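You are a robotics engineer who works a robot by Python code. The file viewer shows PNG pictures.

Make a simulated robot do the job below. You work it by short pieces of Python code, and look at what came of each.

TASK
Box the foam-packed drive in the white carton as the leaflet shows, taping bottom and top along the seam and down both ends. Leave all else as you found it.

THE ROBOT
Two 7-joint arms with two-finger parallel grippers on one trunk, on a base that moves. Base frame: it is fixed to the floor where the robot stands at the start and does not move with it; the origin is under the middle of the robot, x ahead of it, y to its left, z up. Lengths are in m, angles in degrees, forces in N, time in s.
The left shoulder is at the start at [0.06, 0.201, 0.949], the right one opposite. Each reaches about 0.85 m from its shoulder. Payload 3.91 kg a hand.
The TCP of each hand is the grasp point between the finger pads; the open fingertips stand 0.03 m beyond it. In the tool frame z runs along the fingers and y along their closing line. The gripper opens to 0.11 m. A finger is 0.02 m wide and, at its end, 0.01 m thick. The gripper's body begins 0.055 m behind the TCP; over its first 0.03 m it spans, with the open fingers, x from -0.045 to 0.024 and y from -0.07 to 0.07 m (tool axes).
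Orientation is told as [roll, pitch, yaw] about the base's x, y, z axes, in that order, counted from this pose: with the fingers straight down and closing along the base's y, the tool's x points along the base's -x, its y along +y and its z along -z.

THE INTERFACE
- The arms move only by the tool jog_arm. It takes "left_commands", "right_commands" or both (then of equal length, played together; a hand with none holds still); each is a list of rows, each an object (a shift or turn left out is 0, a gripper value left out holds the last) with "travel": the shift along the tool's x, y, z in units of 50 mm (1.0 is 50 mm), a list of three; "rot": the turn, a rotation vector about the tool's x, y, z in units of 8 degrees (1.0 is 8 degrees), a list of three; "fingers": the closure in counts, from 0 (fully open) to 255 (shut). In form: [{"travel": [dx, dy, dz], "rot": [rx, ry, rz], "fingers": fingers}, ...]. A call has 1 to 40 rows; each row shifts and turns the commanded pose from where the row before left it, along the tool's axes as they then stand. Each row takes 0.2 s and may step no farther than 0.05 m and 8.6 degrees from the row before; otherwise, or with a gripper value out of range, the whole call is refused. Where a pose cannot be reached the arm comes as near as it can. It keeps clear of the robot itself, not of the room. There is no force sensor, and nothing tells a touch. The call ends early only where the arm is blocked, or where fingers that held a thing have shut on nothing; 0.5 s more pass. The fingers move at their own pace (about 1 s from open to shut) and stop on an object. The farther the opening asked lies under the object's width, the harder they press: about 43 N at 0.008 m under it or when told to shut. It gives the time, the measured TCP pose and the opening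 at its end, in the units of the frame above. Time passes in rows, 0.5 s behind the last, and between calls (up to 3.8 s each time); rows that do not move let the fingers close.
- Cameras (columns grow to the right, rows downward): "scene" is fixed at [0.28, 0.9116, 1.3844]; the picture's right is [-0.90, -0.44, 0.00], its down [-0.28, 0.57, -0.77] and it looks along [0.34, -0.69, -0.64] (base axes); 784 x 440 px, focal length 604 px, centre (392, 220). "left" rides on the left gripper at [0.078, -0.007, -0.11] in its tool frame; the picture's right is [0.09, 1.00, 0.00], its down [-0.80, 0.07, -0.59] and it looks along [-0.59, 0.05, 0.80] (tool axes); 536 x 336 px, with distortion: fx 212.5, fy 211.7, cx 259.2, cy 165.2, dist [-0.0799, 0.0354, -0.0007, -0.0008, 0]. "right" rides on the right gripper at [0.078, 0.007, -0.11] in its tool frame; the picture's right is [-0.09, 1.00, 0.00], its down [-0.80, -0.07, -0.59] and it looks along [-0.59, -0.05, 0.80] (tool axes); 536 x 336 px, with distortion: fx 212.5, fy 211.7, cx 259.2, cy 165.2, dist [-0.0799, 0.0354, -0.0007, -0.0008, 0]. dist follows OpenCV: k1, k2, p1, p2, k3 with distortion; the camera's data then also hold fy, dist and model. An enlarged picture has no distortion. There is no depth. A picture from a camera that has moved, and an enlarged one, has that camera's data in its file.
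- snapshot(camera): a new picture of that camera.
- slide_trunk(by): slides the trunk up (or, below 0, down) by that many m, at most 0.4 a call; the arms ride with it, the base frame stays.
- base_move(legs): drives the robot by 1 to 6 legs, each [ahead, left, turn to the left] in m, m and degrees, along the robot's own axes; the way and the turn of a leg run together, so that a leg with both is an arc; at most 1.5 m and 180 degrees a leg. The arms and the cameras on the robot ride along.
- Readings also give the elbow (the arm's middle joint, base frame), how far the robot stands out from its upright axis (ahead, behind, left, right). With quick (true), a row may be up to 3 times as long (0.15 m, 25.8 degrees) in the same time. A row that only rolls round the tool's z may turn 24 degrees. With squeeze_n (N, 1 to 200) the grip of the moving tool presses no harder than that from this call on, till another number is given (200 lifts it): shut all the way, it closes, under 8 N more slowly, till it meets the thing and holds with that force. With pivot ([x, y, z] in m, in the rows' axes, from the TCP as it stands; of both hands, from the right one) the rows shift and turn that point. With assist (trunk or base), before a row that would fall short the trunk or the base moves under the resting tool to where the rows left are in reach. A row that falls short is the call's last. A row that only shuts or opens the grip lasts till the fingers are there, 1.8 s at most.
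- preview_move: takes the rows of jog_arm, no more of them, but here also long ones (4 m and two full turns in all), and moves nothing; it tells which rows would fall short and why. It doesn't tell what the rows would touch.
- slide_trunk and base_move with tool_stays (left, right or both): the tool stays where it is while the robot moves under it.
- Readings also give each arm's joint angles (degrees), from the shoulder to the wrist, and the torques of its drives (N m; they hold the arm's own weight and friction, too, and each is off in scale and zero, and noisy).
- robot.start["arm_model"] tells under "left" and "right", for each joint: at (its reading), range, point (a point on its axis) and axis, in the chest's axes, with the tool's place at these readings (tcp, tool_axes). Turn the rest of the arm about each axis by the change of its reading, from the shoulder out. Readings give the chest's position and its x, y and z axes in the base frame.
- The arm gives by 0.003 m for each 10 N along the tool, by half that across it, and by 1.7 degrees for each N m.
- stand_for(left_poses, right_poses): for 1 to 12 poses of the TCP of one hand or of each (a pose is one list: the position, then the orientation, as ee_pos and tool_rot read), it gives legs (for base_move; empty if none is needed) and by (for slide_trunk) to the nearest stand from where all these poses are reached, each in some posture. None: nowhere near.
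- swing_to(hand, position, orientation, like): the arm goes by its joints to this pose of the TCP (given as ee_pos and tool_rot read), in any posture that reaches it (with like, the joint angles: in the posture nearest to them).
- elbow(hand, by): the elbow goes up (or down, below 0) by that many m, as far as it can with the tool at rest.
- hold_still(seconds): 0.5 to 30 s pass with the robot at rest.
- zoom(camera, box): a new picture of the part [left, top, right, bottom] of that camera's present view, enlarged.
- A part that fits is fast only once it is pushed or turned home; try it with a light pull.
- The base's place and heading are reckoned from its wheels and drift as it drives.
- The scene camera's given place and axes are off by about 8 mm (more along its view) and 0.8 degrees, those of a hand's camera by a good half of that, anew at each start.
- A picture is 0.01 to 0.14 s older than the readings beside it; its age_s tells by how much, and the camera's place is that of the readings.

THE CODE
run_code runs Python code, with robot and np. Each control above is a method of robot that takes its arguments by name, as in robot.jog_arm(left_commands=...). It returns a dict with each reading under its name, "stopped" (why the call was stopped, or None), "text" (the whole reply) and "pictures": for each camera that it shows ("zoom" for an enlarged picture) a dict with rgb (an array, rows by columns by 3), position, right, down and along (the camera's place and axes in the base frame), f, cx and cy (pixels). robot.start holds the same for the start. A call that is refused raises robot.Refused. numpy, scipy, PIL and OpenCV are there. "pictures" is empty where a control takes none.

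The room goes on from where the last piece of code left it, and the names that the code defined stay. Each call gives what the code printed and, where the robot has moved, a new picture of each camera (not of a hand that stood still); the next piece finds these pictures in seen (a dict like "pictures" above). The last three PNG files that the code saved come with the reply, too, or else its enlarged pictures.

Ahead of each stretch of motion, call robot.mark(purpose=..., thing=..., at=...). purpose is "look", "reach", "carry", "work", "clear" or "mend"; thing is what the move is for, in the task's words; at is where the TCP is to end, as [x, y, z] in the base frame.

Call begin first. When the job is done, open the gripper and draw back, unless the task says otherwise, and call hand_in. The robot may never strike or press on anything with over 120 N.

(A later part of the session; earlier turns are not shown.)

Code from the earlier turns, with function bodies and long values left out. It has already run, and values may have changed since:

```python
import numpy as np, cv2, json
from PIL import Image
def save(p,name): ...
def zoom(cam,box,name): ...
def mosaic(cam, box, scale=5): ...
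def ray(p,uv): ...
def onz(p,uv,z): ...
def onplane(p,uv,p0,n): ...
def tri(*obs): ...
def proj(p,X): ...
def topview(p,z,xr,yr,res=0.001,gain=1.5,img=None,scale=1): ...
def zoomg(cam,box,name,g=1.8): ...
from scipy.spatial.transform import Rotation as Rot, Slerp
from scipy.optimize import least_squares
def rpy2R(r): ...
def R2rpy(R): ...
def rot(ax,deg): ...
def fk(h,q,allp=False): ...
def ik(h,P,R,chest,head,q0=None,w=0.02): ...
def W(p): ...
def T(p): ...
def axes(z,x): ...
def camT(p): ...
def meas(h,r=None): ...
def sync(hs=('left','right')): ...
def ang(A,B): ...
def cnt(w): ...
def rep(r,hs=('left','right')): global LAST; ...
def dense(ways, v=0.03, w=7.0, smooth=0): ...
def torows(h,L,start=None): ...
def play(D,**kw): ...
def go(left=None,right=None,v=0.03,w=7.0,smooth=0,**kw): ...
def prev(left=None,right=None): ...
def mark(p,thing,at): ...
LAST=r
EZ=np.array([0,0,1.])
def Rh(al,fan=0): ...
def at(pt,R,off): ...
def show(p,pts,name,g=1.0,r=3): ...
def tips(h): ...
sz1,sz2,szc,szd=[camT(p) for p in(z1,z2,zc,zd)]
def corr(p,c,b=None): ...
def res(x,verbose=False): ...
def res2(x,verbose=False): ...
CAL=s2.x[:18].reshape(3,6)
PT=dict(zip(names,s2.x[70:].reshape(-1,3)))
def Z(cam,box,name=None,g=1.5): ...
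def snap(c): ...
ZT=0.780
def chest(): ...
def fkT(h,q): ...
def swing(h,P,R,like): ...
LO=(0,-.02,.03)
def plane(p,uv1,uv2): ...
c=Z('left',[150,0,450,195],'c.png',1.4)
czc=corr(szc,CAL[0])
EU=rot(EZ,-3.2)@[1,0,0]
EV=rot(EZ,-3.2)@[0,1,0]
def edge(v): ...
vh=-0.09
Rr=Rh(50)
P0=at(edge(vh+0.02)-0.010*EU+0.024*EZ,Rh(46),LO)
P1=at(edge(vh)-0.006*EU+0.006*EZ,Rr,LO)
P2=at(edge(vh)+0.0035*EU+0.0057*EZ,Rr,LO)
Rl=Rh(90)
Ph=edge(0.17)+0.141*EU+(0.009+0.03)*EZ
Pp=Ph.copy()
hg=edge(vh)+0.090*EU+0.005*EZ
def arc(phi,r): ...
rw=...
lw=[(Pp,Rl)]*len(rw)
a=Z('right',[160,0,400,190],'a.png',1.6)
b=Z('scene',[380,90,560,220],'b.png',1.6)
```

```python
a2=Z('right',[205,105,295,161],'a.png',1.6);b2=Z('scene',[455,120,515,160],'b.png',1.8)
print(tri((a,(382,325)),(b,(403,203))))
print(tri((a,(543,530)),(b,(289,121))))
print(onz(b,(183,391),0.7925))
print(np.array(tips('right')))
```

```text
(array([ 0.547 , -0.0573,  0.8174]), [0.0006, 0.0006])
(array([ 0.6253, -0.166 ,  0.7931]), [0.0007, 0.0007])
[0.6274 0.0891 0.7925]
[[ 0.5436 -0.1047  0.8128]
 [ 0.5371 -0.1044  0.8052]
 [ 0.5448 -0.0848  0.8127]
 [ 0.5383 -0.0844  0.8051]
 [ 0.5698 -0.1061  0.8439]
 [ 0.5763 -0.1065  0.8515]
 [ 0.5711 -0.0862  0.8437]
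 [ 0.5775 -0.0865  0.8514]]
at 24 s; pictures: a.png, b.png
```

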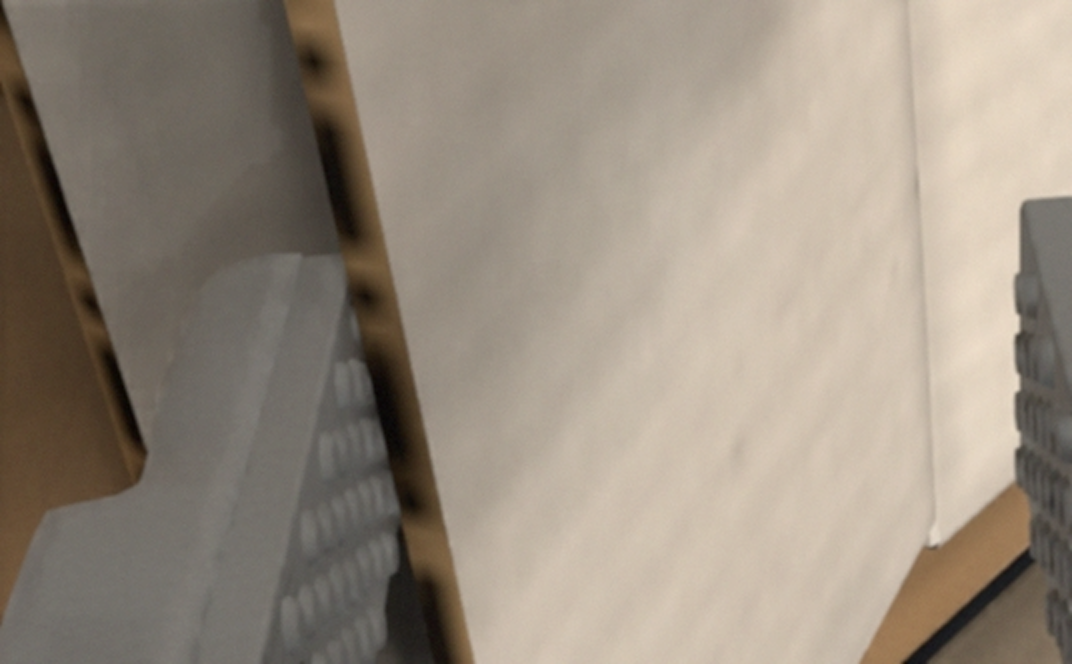

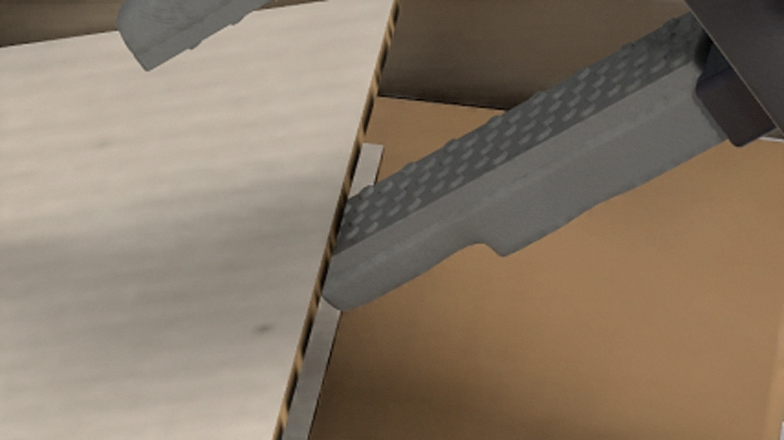

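```python
EU=rot(EZ,-0.5)@[1,0,0];EV=rot(EZ,-0.5)@[0,1,0]
hg=np.array([0.626,-0.094,0.7895])
rw=[(at(arc(p,r),Rh(al,f),LO),Rh(al,f),None,2) for p,r,al,f in[(23,.082,37,0),(31,.077,34,3),(33,.062,33,12),(33,.048,33,20)]]
Rg=Rh(33,20);Pg=at(arc(33,.048),Rg,(0,-.0015,.03))
rw.append((Pg,Rg,0.0,3))
prev(right=rw)
mark('reach','white carton',Pg)
go(right=rw)
a=Z('right',[160,0,400,190],'a.png',1.6);b=Z('scene',[380,90,560,220],'b.png',1.6)
```

```text
every row is in reach
t 26.3 stopped: None chest [0.0906 0.0398 0.9485]
  right [ 0.5636 -0.1048  0.838 ] err mm [ 0.7 -1.1  5.7] deg [-0.5 -2.4  0.5] w 0.0033 
     q [-43.0, 44.7, -55.3, 135.7, -35.2, -56.7, 124.5] tq [-1.65, -5.98, -0.17, 0.71, 0.11, 0.98, 0.64] elb [ 0.33 -0.09  1.23]
at 26 s; pictures: scene, right, a.png, b.png
```

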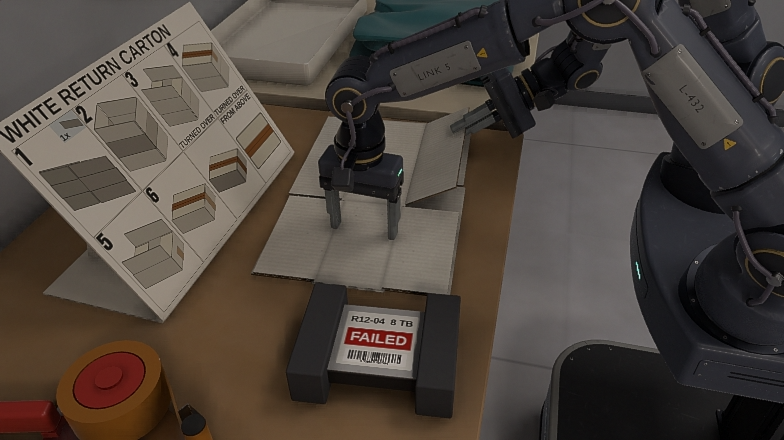

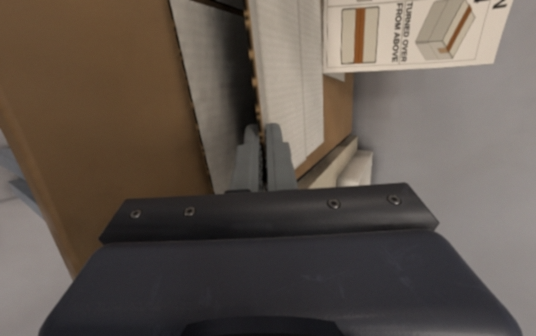

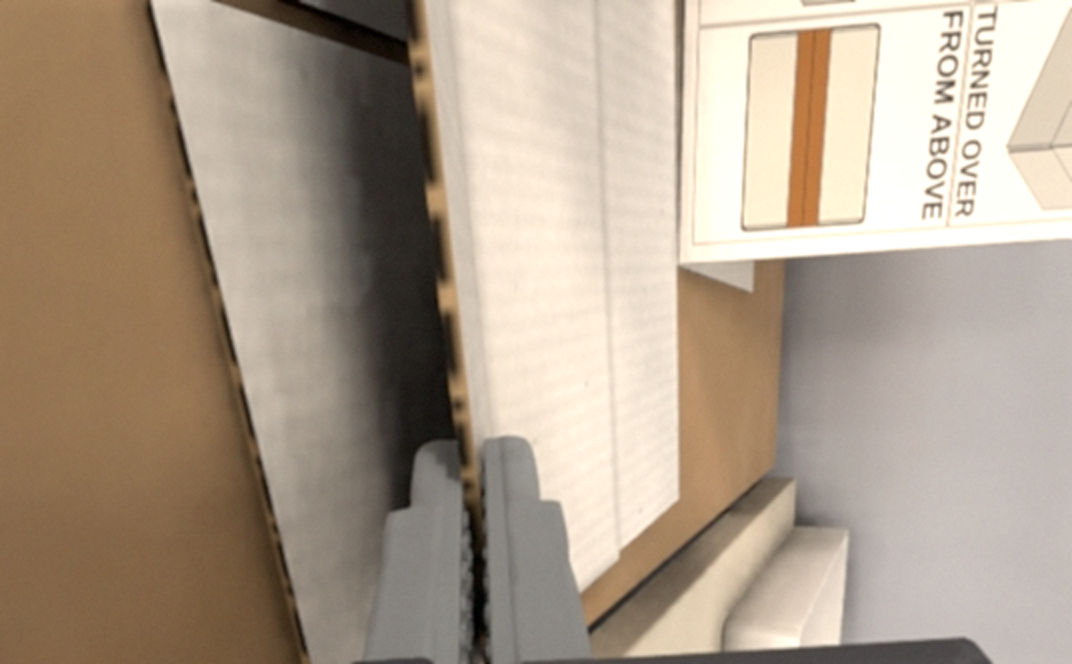

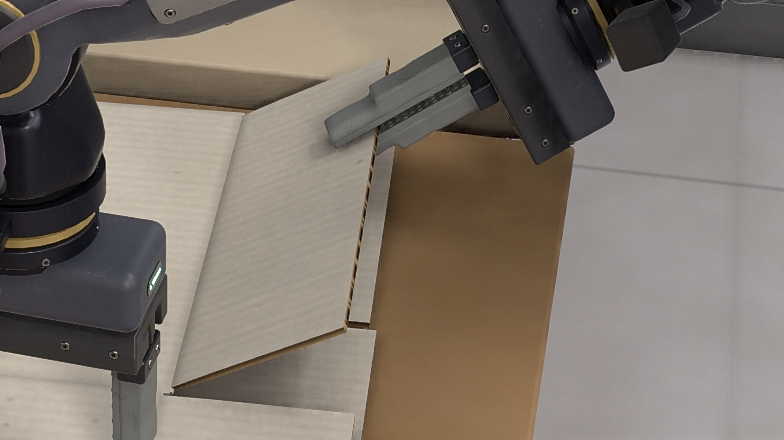

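```python
P,R=meas('right')
hR=onz(b,(245,113),0.793);hL=onz(b,(174,386),0.7925);print(hR,hL,np.degrees(np.arctan2(hR[0]-hL[0],hL[1]-hR[1])))
print('tool',R.T@(hR-P),R.T@(hL-P))
for uv in[(245,113),(174,386),(386,58),(344,326)]:
    X=onplane(b,uv,P+0.0015*R[:,1],R[:,1]);print(X,R.T@(X-P))
```

```text
[ 0.6508 -0.1681  0.793 ] [0.6324 0.0863 0.7925] 4.14795692220061
tool [-0.0928  0.0053  0.0708] [ 0.1519 -0.0028  0.1423]
[ 0.6526 -0.1771  0.7877] [-0.1027  0.0015  0.0717]
[0.6306 0.0938 0.7985] [0.1604 0.0015 0.1405]
[ 0.5741 -0.1735  0.8341] [-0.0685  0.0015 -0.0129]
[0.5533 0.0918 0.8442] [0.189  0.0015 0.0552]
at 26 s; pictures: none, as the robot has not moved
```

```python
EU=np.array([1.,0,0]);EV=np.array([0,1.,0])
FR=15.3
rw=[((0.563,-0.104,0.842),Rh(33,19)),((0.545,-0.095,0.92),Rh(40,FR))]
lw=[((0.67,0.165,0.90),Rh(90,-3),0.04),((0.61,0.19,1.02),Rh(88,-12))]
prev(left=lw,right=rw)
mark('carry','white carton',rw[-1][0])
go(left=lw,right=rw,smooth=1)
a=Z('right',[130,0,430,190],'a.png',1.6);b=Z('scene',[230,40,560,320],'b.png',1.6)
```

```text
every row is in reach
t 28.7 stopped: None chest [0.0922 0.0397 0.9474]
  left [0.6094 0.1902 1.0204] err mm [-0.6  0.2  0.4] deg [ 0.1  0.  -0.2] w 0.0405 
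     q [-40.8, 33.5, -47.1, 71.4, 16.0, 82.5, -93.5] tq [-4.29, -8.61, -0.59, -6.67, 0.23, 0.12, 0.18] elb [0.29 0.23 1.26]
  right [ 0.5441 -0.096   0.921 ] err mm [-0.9 -1.   1. ] deg [ 0.2 -0.3  0.1] w 0.0025 
     q [-67.3, 16.7, -63.7, 133.1, -42.2, -12.9, 130.7] tq [-2.9, -2.03, 0.75, -4.71, 0.13, -0.78, -0.07] elb [ 0.19 -0.19  1.29]
at 29 s; pictures: scene, right, left, a.png, b.png
```

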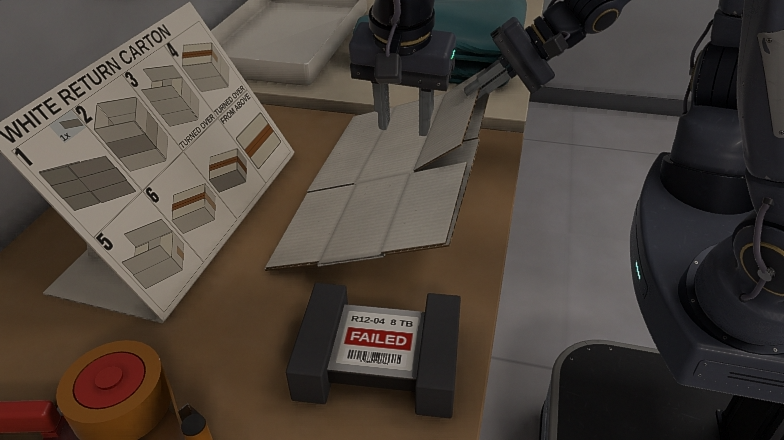

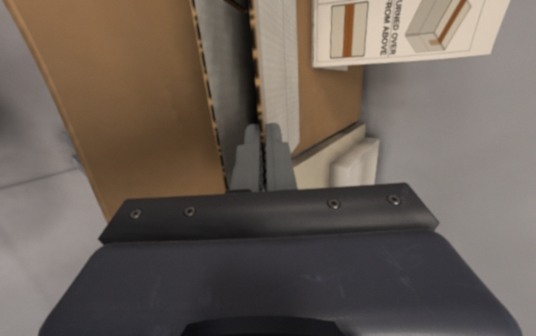

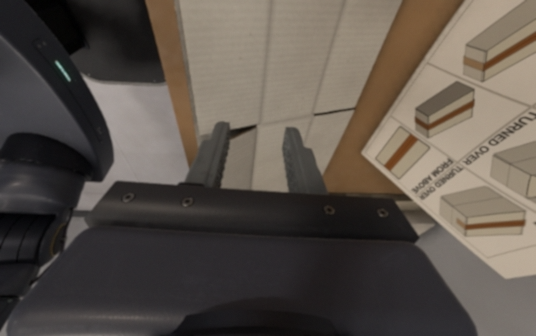

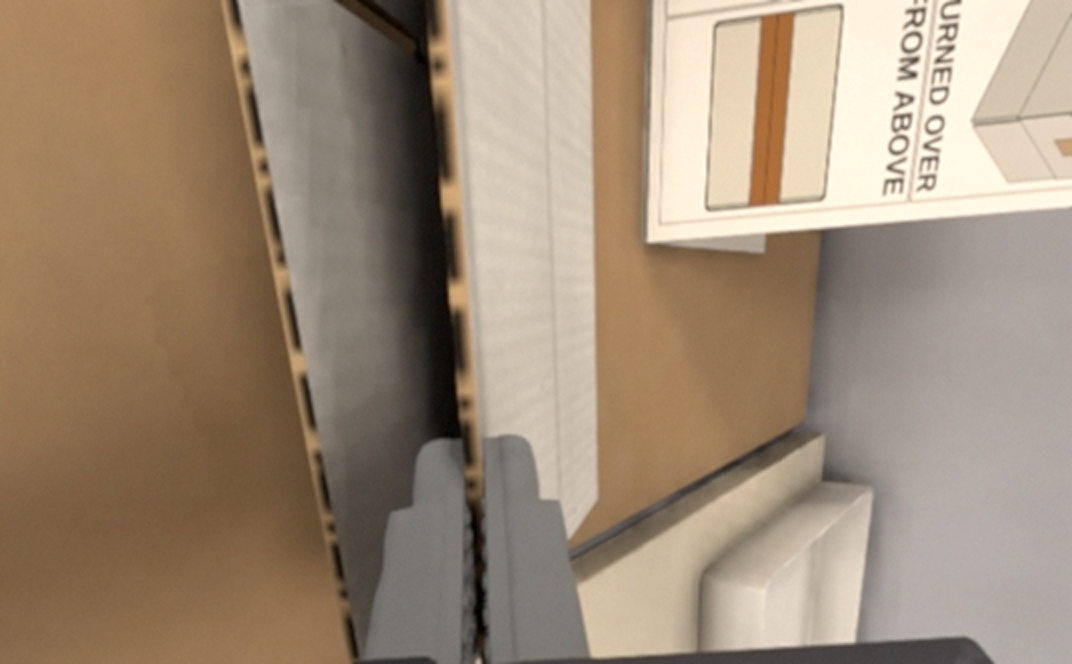

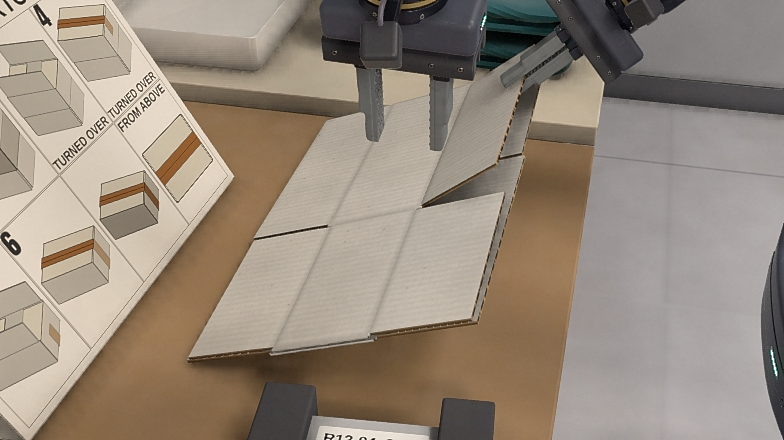

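```python
DIM=dict(L=0.257,W=0.181,hl=0.0515,hs=0.0485,f=0.090,ins=0.003)
PAN={'N':(0,1),'R':(1,2),'F':(2,3),'L':(3,0)}
def cpts(m):
    # m: P,R (frame at corner 0, x along near wall to the right, y away, z up), th, flap angles 'Nu','Nd',... (inward +)
    D={**DIM,**{k:m[k] for k in DIM if k in m}};t=np.radians(m['th']);L,Wd=D['L'],D['W']
    c=np.array([[0,0,0],[L,0,0],[L+Wd*np.cos(t),Wd*np.sin(t),0],[Wd*np.cos(t),Wd*np.sin(t),0]]);o={}
    for n,(i,j) in PAN.items():
        e=(c[j]-c[i])/np.linalg.norm(c[j]-c[i]);inn=np.cross(EZ,e);h=D['hl'] if n in'NF' else D['hs']
        for s_,sg in(('u',1),('d',-1)):
            a=np.radians(m.get(n+s_,0));d=sg*np.cos(a)*EZ+np.sin(a)*inn
            for k,ee in((i,e),(j,-e)):
                o[f'{n}{s_}{k}c']=c[k]+sg*h*EZ;o[f'{n}{s_}{k}h']=c[k]+D['ins']*ee+sg*h*EZ;o[f'{n}{s_}{k}t']=o[f'{n}{s_}{k}h']+D['f']*d
    return {k:m['P']+m['R']@x for k,x in o.items()}
def cdraw(p,m,name,g=1.0,extra=()):
    im=np.clip(np.asarray(p['rgb'])*g,0,255).astype(np.uint8).copy();o=cpts(m)
    def ln(A,B,col):
        X=np.linspace(A,B,12);X=X[(X-p['position'])@p['along']>0.02]
        if len(X)>1: cv2.polylines(im,[np.clip(proj(p,X),-9000,9000).round().astype(np.int32)],False,col,1)
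    for n,(i,j) in PAN.items():
        for s_ in'ud':
            q=[o[f'{n}{s_}{i}h'],o[f'{n}{s_}{i}t'],o[f'{n}{s_}{j}t'],o[f'{n}{s_}{j}h']]
            for k in range(4): ln(q[k],q[(k+1)%4],(0,255,0) if n in'NF' else (255,0,0))
    for X in extra: cv2.circle(im,tuple(int(x) for x in proj(p,X).round()),3,(0,255,255),1)
    Image.fromarray(im).save(name)
def cfit(m,obs,free=(),upright=False,fixz=False,verbose=True):
    def mk(x):
        n=dict(m);n['P']=m['P']+x[:3]*[1,1,0 if fixz else 1];n['R']=Rot.from_rotvec(x[3:6]*([0,0,1] if upright else [1,1,1])).as_matrix()@m['R']
        for k,v in zip(free,x[6:]): n[k]=m.get(k,DIM.get(k,0))+(v if k in DIM else np.degrees(v))
        return n
    def f(x):
        o=cpts(mk(x));return np.r_[np.concatenate([(proj(p,o[k])-uv)/p['f']*np.linalg.norm(o[k]-p['position'])*1000 for p,d in obs for k,uv in d.items()]),x*2]
    s=least_squares(f,np.zeros(6+len(free)));n=mk(s.x)
    if verbose: print('res mm',s.fun[:-len(s.x)].round(1));print({k:(v.round(4) if k in'PR' else round(v,4)) for k,v in n.items()})
    return n
M=dict(P=np.array([0.66,0.27,0.84]),R=np.stack([[0,-1,0],[np.sin(.3),0,np.cos(.3)],[-np.cos(.3),0,np.sin(.3)]],1),th=5,Fu=-22)
c=Z('left',[130,0,430,190],'c.png',1.4)
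M=cfit(M,[(b,dict(Ld0t=(191,356),Lu0t=(472,319),Lu3t=(503,193),Fu3t=(497,161),Fu3h=(423,205),Fd3t=(254,237),Fd2t=(327,120),Nu1t=(524,156),Ld0h=(274,347),Lu0h=(371,333))),(a,dict(Fd2t=(597,499)))],['th','Fu'])
cdraw(b,M,'b.png',1.6);cdraw(c,M,'c.png')
```

```text
res mm [-1.3  1.2  0.8  0.5  2.9 -1.2 -1.3  1.  -1.3 -0.4  0.6 -0.3 -0.1  1.  -0.2 -0.2 -0.9 -0.7  0.6  0.1  0.5  1.1]
{'P': array([0.6665, 0.2703, 0.8345]), 'R': array([[-0.0107,  0.3616, -0.9323],
       [-0.9999, -0.0046,  0.0097],
       [-0.0008,  0.9323,  0.3616]]), 'th': np.float64(2.4784), 'Fu': np.float64(-18.8647)}
at 29 s; pictures: b.png, c.png
```

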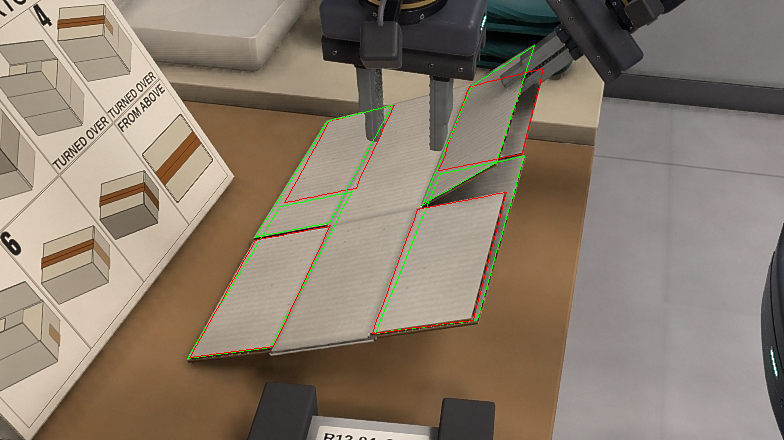

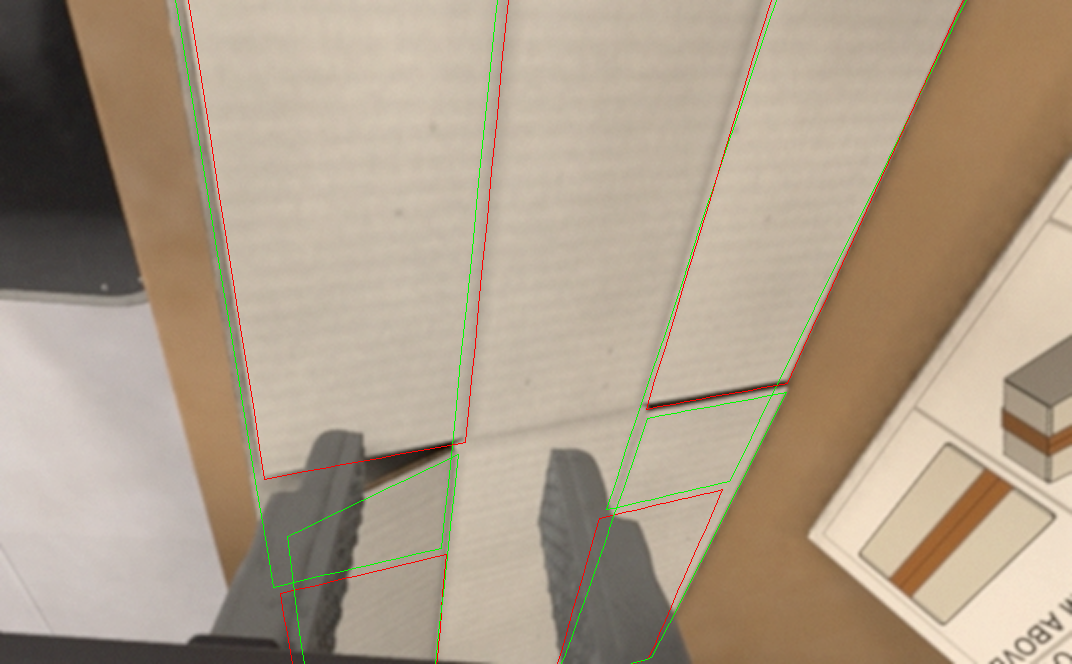

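```python
def fframe(m,nm):
    i,j=PAN[nm[0]];o=cpts(m);A=o[f'{nm}{i}c'];e=o[f'{nm}{j}c']-A;e/=np.linalg.norm(e);d=o[f'{nm}{i}t']-o[f'{nm}{i}h'];d/=np.linalg.norm(d)
    return A,np.stack([e,d,np.cross(e,d)],1)
def Rc(beta,yaw=0):
    t=np.radians(beta);return rot(EZ,yaw)@np.stack([[0,-1,0],[np.sin(t),0,np.cos(t)],[-np.cos(t),0,np.sin(t)]],1)
o,Rf_=fframe(M,'Fu');P,R=meas('right');print(Rf_.T@(P-o),Rf_.T@R)
gp=Rf_.T@(P-o);gp[2]=0;g=Rf_.T@R;z_=g[:,2].copy();z_[2]=0;x_=g[:,0].copy();x_[2]=0
GR=(gp,axes(z_,x_))
s30,c30=np.sin(np.radians(28)),np.cos(np.radians(28))
GL=(np.array([0.203,0.088,0]),axes((s30,-c30,0),(-1,0,0)))
def hold(m,nm,G,off=(0,0,0)):
    o,Rf=fframe(m,nm);R=Rf@G[1];return o+Rf@G[0]+R@np.array(off,float),R
def place(beta,th,Nu,Fu,foot,yaw=0):
    m=dict(P=np.zeros(3),R=Rc(beta,yaw),th=th,Nu=Nu,Fu=Fu);m['P']=np.array(foot)-cpts(m)['Nd0t'];return m
M1=place(58,2.5,0,-20,(0.70,0.27,0.80))
print(hold(M1,'Fu',GR)[0],hold(M1,'Nu',GL)[0])
c0,hd=chest();c0=c0+[0,0,0.13];ql=LAST['left_joint angles'];qr=LAST['right_joint angles']
for m in[M1,place(70,45,0,-12,(0.63,0.23,0.80)),place(82,90,0,-5,(0.56,0.19,0.795)),place(88,120,0,-3,(0.54,0.15,0.79)),place(90,90,0,0,(0.53,0.19,0.781))]:
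    ql,e1_,el=ik('left',*hold(m,'Nu',GL),c0,hd,ql);qr,e2_,er=ik('right',*hold(m,'Fu',GR),c0,hd,qr);print(ql,e1_,el,qr,e2_,er)
```

```text
[ 0.0703  0.0953 -0.0005] [[ 0.9615  0.0057  0.2749]
 [ 0.2748  0.0071 -0.9615]
 [-0.0075  1.      0.0053]]
[ 0.5846 -0.0945  1.0611] [0.5511 0.07   1.0383]
[ -32.   21.  -14.  118.   29.   12. -111.] 0.0 [0.2534 0.288  1.3962] [-34.  24. -31.  98.   9.  50.  87.] 0.0 [ 0.268  -0.1951  1.3935]
[-45.  23. -23. 109.  20.  30. -88.] 0.0 [0.2441 0.2573 1.4021] [-27.  38. -29.  66.  13.  73.  90.] 0.0 [ 0.3361 -0.1635  1.3614]
[-48.  29. -22. 100.  21.  44. -78.] 0.0 [0.2597 0.2297 1.3975] [-28.  53. -26.  45.  16.  83. 100.] 0.0 [ 0.3911 -0.1111  1.3115]
[-47.  36. -20.  91.  23.  51. -74.] 0.0 [0.2857 0.1976 1.3845] [-31.  57. -25.  45.  17.  83. 105.] 0.0 [ 0.3958 -0.086   1.2996]
[-43.  33. -20.  94.  23.  53. -78.] 0.0 [0.2871 0.2196 1.3862] [-26.  57. -25.  45.  17.  82.  99.] 0.0 [ 0.406  -0.1095  1.2949]
at 29 s; pictures: none, as the robot has not moved
```

```python
mark('carry','white carton',hold(M1,'Fu',GR)[0])
r=robot.slide_trunk(by=0.13);LAST=r;sync();rep(r,[])
lw=[(*hold(M1,'Nu',GL,(0,-0.0055,-0.062)),0.022)];rw=[hold(M1,'Fu',GR)]
prev(left=lw,right=rw)
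go(left=lw,right=rw,v=0.025,w=5,smooth=2)
a=Z('right',[130,0,430,190],None,1.6);b=Z('scene',[200,0,600,330],None,1.6);c=Z('left',[150,50,390,200],None,1.4)
cdraw(a,M1,'a.png');cdraw(b,M1,'b.png',1.6);cdraw(c,M1,'c.png')
```

```text
t 30.9 stopped: None chest [0.0915 0.0391 1.0791]
every row is in reach
t 33.5 stopped: None chest [0.0913 0.0391 1.0791]
  left [0.5164 0.1001 1.0823] err mm [-1.   1.   0.5] deg [-0.  -0.   0.1] w 0.0225 
     q [-55.9, 10.4, -39.7, 122.0, 23.5, 21.0, -104.8] tq [-2.56, -3.71, 1.04, -5.51, 0.24, -0.55, 0.13] elb [0.18 0.31 1.41]
  right [ 0.5828 -0.0944  1.0626] err mm [-1.8  0.1  1.5] deg [ 0.2 -0.4 -0.1] w 0.0025 
     q [-2.4, 21.3, 10.0, 98.1, -12.2, 50.3, 104.7] tq [-4.16, -10.67, 4.02, -6.38, 0.44, -0.45, 0.06] elb [ 0.27 -0.27  1.38]
at 34 s; pictures: scene, right, left, a.png, b.png, c.png
```

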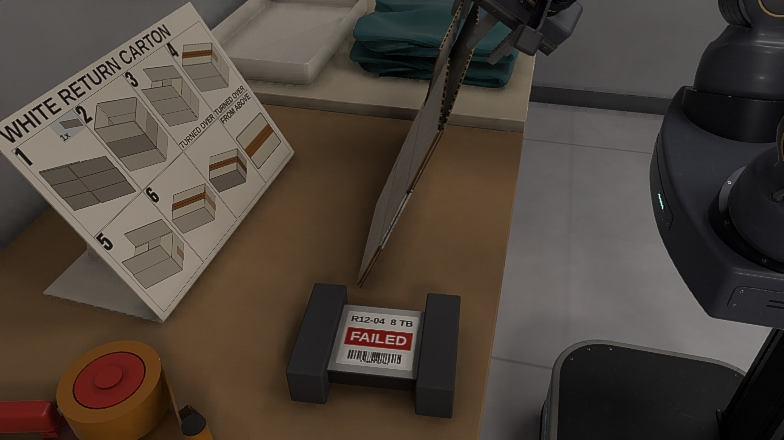

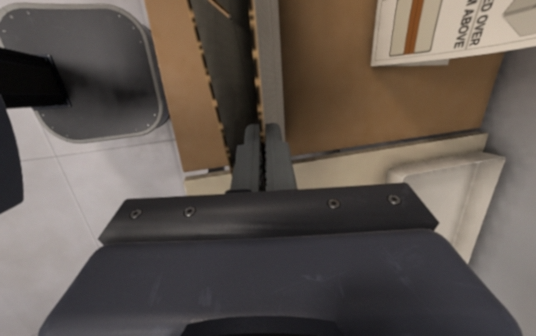

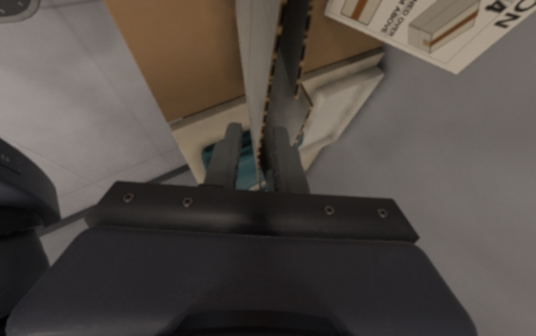

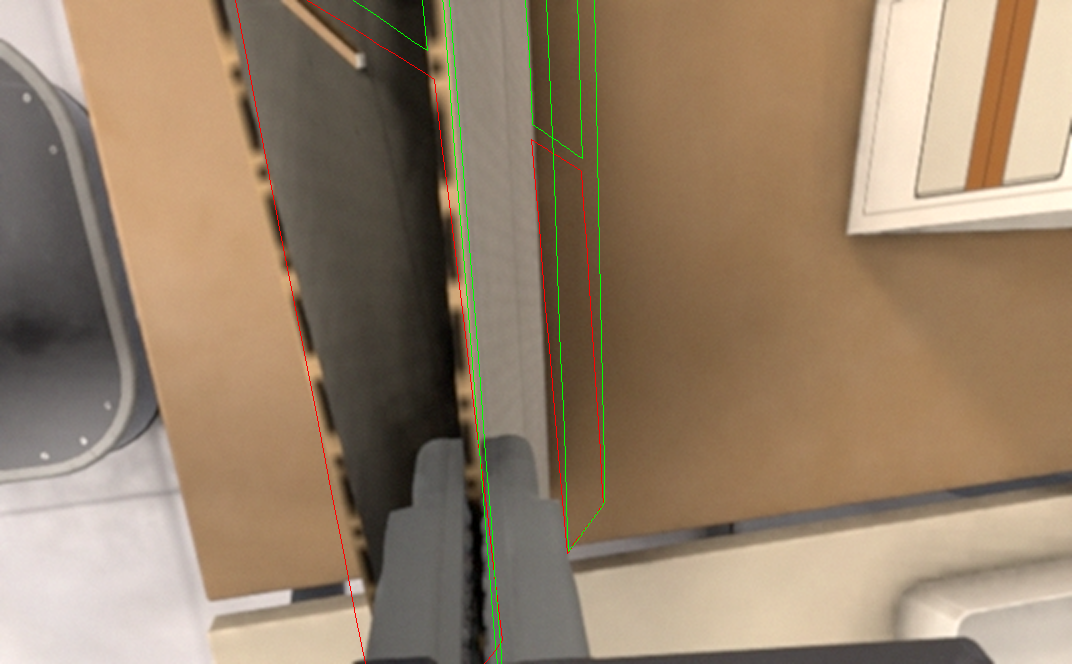

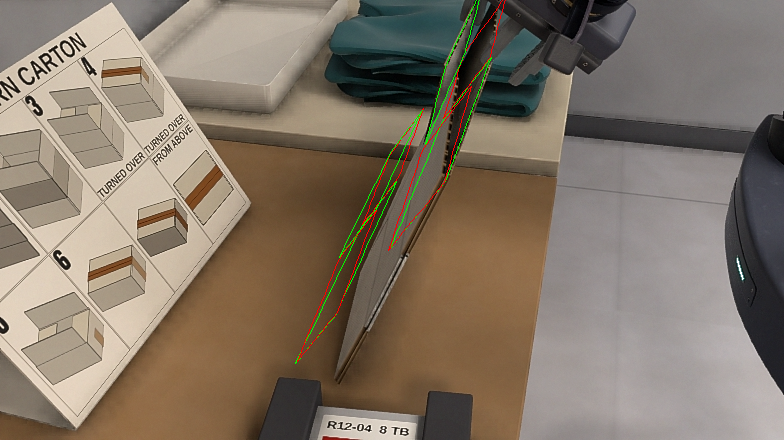

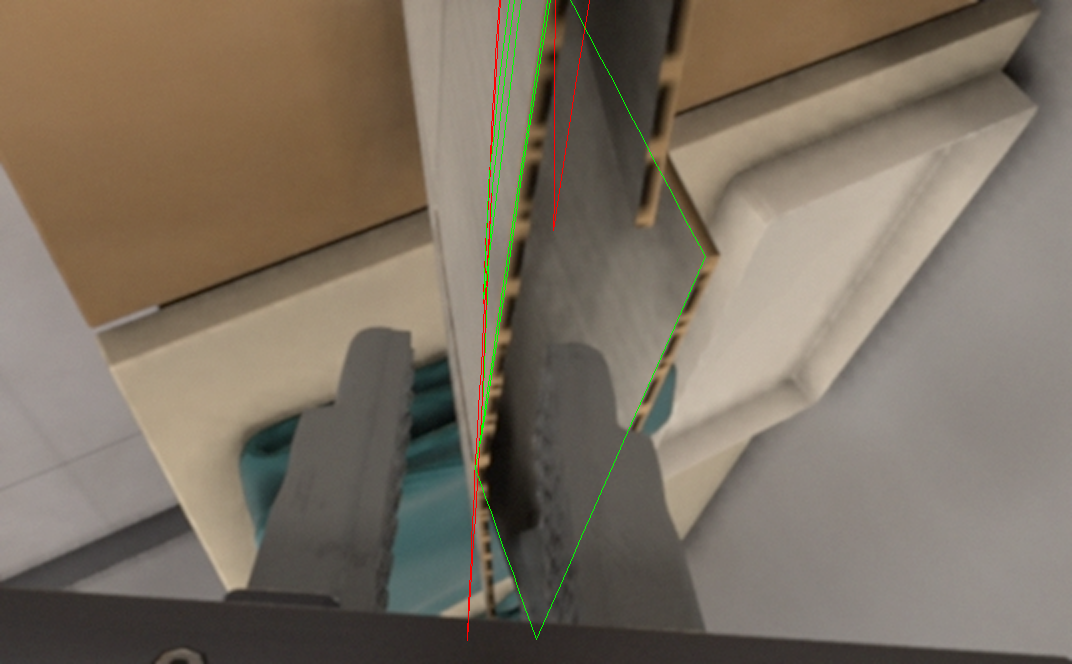

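```python
a=Z('right',[130,0,430,190],'a.png',1.6);b=Z('scene',[300,0,560,300],'b.png',1.6);c=Z('left',[150,0,390,200],'c.png',1.4)
print(robot.snapshot(camera='scene')['text'])
```

```text
taken
at 34 s; pictures: a.png, b.png, c.png
```

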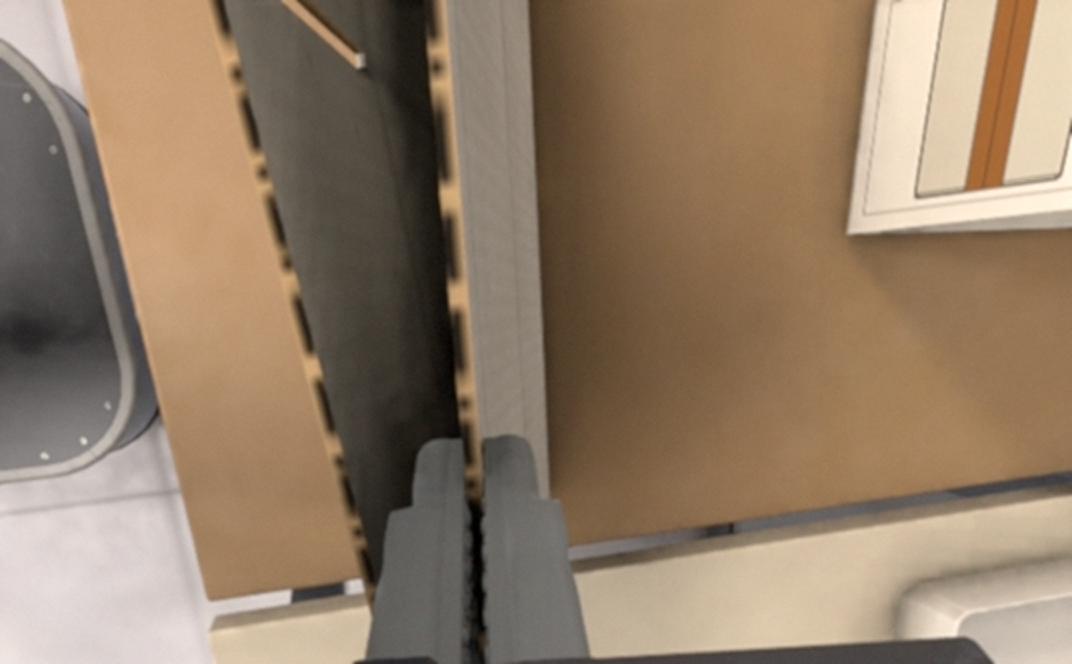

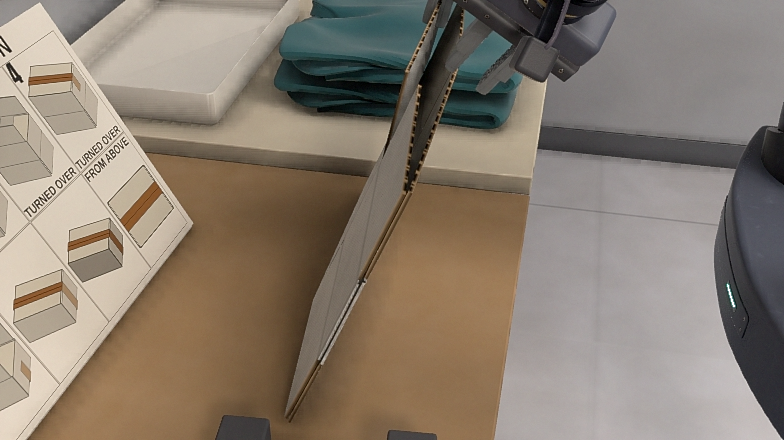

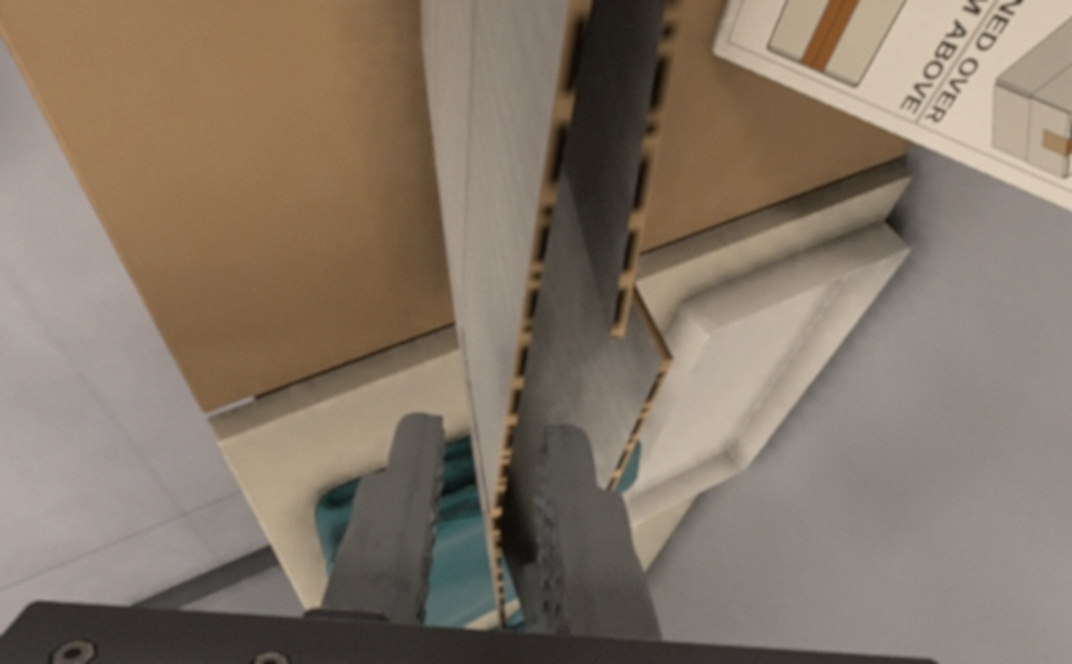

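```python
M=cfit(M1,[(b,dict(Nd0t=(290,420),Nu0t=(411,192),Lu3t=(419,87),Nu0h=(364,282),Nd0h=(322,363))),(c,dict(Lu3t=(618,335),Fu3t=(668,359),Nu1t=(498,522))),(a,dict(Ru1h=(359,62)))],['th','Fu'])
cdraw(a,M,'a.png');cdraw(c,M,'c.png')
o,Rf_=fframe(M,'Fu');P,R=meas('right');print(Rf_.T@(P-o),Rf_.T@R)
o,Rf_=fframe(M,'Nu');P,R=meas('left');print(Rf_.T@(P-o),Rf_.T@R)
```

```text
res mm [ 0.4  1.8 -1.3  2.5  2.  -3.2  0.4 -1.1 -0.1 -0.9  0.8  0.8  0.   0.  -1.2 -2.3  0.8  0. ]
{'P': array([0.6004, 0.2767, 0.9139]), 'R': array([[-0.0124,  0.9291, -0.3697],
       [-0.9999, -0.0077,  0.0142],
       [ 0.0104,  0.3698,  0.9291]]), 'th': np.float64(7.9971), 'Nu': 0, 'Fu': np.float64(-8.2605)}
[0.0634 0.0893 0.0035] [[ 0.9569  0.007   0.2905]
 [ 0.2905 -0.018  -0.9567]
 [-0.0015  0.9998 -0.0193]]
[0.1794 0.1335 0.0144] [[-0.8904 -0.0075  0.4552]
 [-0.4491  0.1789 -0.8754]
 [-0.0749 -0.9838 -0.1626]]
at 34 s; pictures: a.png, c.png
```

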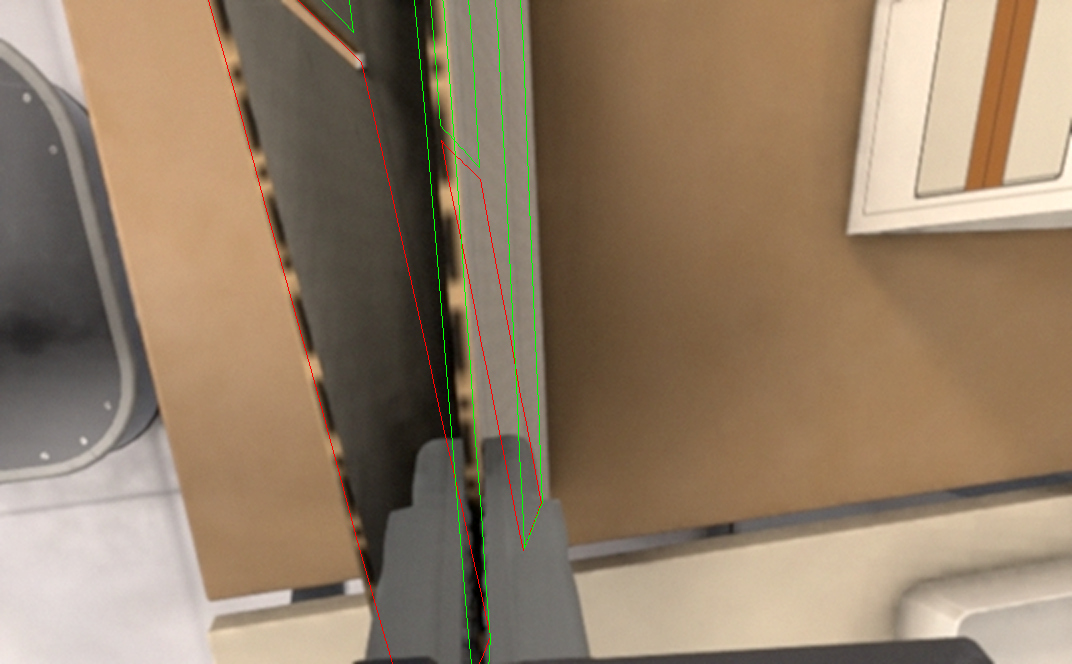

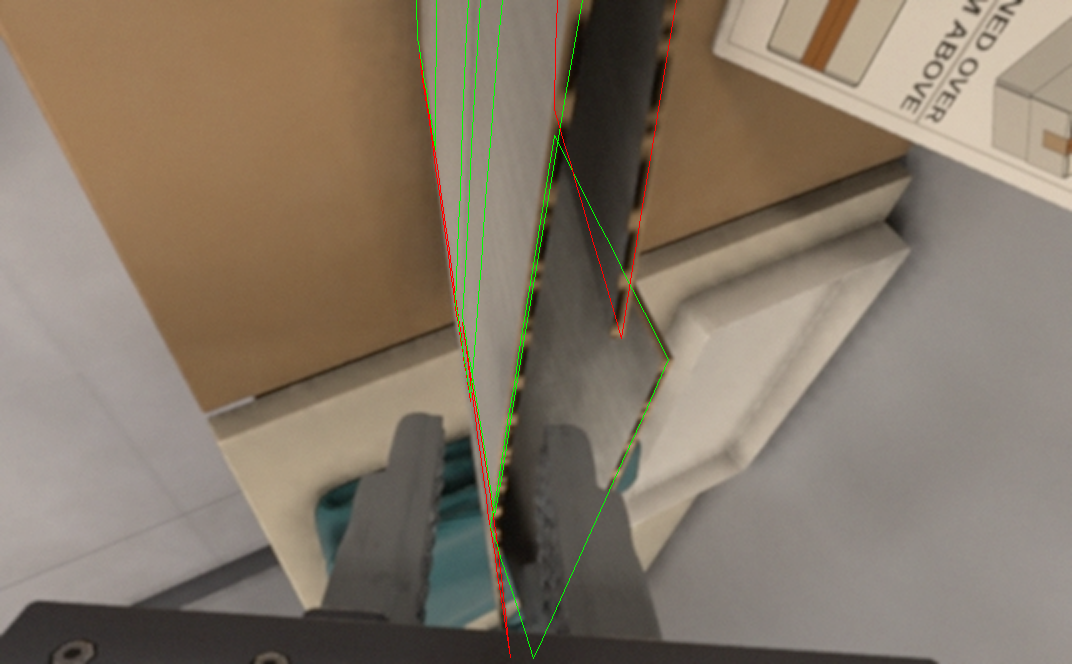

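```python
DIM.update(L=0.2565,W=0.1805,t=0.0014)
def cpts(m):
    D={**DIM,**{k:m[k] for k in DIM if k in m}};t=np.radians(m['th']);L,Wd=D['L'],D['W']
    c=np.array([[0,0,0],[L,0,0],[L+Wd*np.cos(t),Wd*np.sin(t),0],[Wd*np.cos(t),Wd*np.sin(t),0]]);o={}
    for n,(i,j) in PAN.items():
        e=(c[j]-c[i])/np.linalg.norm(c[j]-c[i]);inn=np.array([-e[1],e[0],0]);h=D['hl'] if n in'NF' else D['hs']
        for s_,sg in(('u',1),('d',-1)):
            a=np.radians(m.get(n+s_,0));d=sg*np.cos(a)*EZ+np.sin(a)*inn
            for k,ee in((i,e),(j,-e)):
                cc=c[k]+sg*h*EZ-D['t']*inn
                o[f'{n}{s_}{k}c']=cc;o[f'{n}{s_}{k}h']=cc+D['ins']*ee;o[f'{n}{s_}{k}t']=cc+D['ins']*ee+D['f']*d
    return {k:m['P']+m['R']@x for k,x in o.items()}
GR=(np.array([0.0695,0.094,0]),GR[1])
def attach(m,nm,G,pose):
    P,R=hold(m,nm,G);D=pose[1]@R.T;n=dict(m);n['R']=D@m['R'];n['P']=pose[0]+D@(m['P']-P);return n
obs=[(b,dict(Nd0t=(290,420),Nu0t=(411,192),Lu3t=(419,87))),(c,dict(Lu3t=(618,335),Fu3t=(668,359),Nu1t=(498,522))),(a,dict(Ru1h=(359,62)))]
def f(x):
    o=cpts(attach({**M,'th':x[0],'Fu':x[1]},'Fu',GR,meas('right')))
    return np.concatenate([(proj(p,o[k])-uv)/p['f']*np.linalg.norm(o[k]-p['position'])*1000 for p,d in obs for k,uv in d.items()])
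s=least_squares(f,[7,-9]);print(s.x,s.fun.round(1))
M=attach({**M,'th':s.x[0],'Fu':s.x[1]},'Fu',GR,meas('right'));print(M)
GL=(np.array([0.195,0.086,0]),GL[1])
lw=[hold(M,'Nu',GL,(0,-0.001,-0.04)),(*hold(M,'Nu',GL),None,3),(*hold(M,'Nu',GL),0.0)]
prev(left=lw)
mark('reach','white carton',lw[-1][0]);go(left=lw)
c=Z('left',[100,0,420,200],None,1.4);cdraw(c,M,'c.png')
```

```text
[ 6.9576 -9.2704] [ 1.4 -0.3  0.4 -2.2  2.3 -4.8 -0.9  4.4 -0.7  3.1 -1.  -2.   4.1  8. ]
{'P': array([0.6011, 0.2724, 0.9158]), 'R': array([[-0.0021,  0.9293, -0.3694],
       [-1.    , -0.0034, -0.0029],
       [-0.004 ,  0.3693,  0.9293]]), 'th': np.float64(6.957597981562847), 'Nu': 0, 'Fu': np.float64(-9.270379389549015)}
every row is in reach
t 35.6 stopped: None chest [0.0916 0.039  1.0791]
  left [0.5506 0.0776 1.0431] err mm [2.  0.6 0.8] deg [-0.1  0.1  0.1] w 0.0028 
     q [-46.9, 24.5, -35.2, 112.2, 35.4, 30.6, -110.7] tq [-3.42, -6.84, 0.34, -5.37, 0.29, -0.15, 0.15] elb [0.24 0.25 1.4 ]
at 36 s; pictures: scene, left, c.png
```

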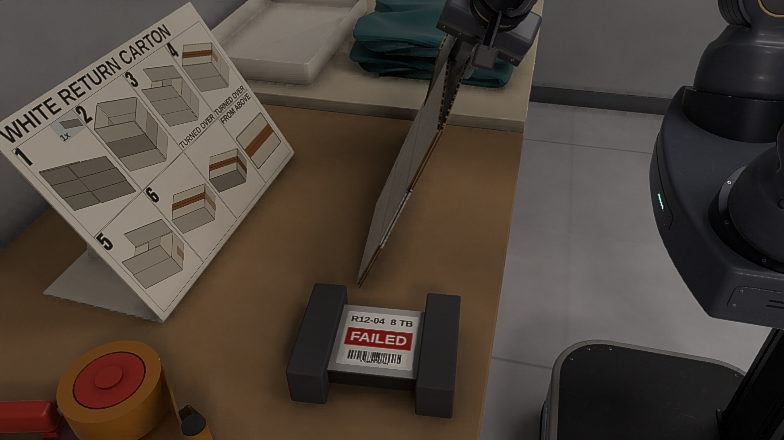

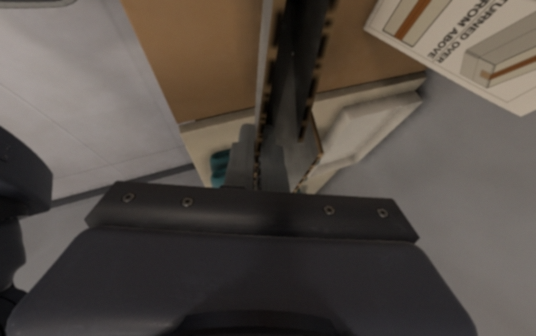

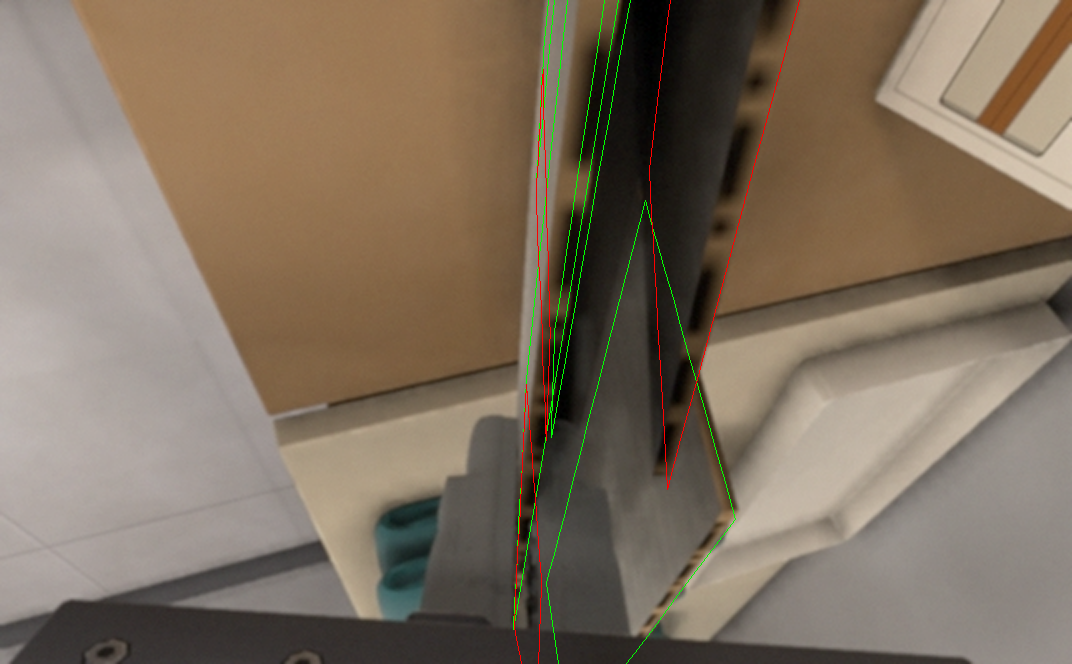

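```python
from scipy.interpolate import PchipInterpolator as PC
def twohand(keys,n):
    K=np.array(keys,float);I=PC(np.linspace(0,1,len(K)),K);lw=[];rw=[]
    for t in np.arange(1,n+1)/n:
        t=0.5*t+0.5*(3*t*t-2*t**3);k=I(t);m=place(k[0],k[1],k[2],k[3],k[4:7]);lw.append(hold(m,'Nu',GL));rw.append(hold(m,'Fu',GR))
    return lw,rw,m
ft=cpts(M)['Nd0t'];print(ft)
k0=[68.3,6.96,0,-9.3,*ft];k1=[78,48,0,-6,0.59,0.24,0.795];k2=[87,90,0,-3,0.545,0.19,0.792]
lw,rw,M=twohand([k0,k1,k2],16)
prev(left=lw,right=rw)
mark('work','white carton',rw[-1][0]);go(left=lw,right=rw,v=0.04)
b=Z('scene',[200,0,600,330],None,1.6);cdraw(b,M,'b.png',1.6)
```

```text
[0.6521 0.2698 0.7838]
every row is in reach
t 39.3 stopped: None chest [0.0931 0.04   1.0781]
  left [ 0.5291 -0.0013  1.0707] err mm [-1.3  0.7  0.1] deg [0.2 0.1 0.5] w 0.0025 
     q [-55.3, 33.9, -37.5, 96.7, 32.9, 53.8, -86.7] tq [-3.88, -9.94, -0.1, -6.28, 0.63, -0.37, -0.04] elb [0.26 0.19 1.4 ]
  right [0.7176 0.0052 1.0906] err mm [-0.3 -0.8  2.3] deg [ 0.1 -0.2  0.3] w 0.0025 
     q [-14.4, 56.1, 8.5, 39.4, -10.9, 86.1, 109.9] tq [-7.97, -17.91, 3.28, -5.63, 0.79, -0.27, 0.12] elb [ 0.42 -0.16  1.28]
at 39 s; pictures: scene, right, left, b.png
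```

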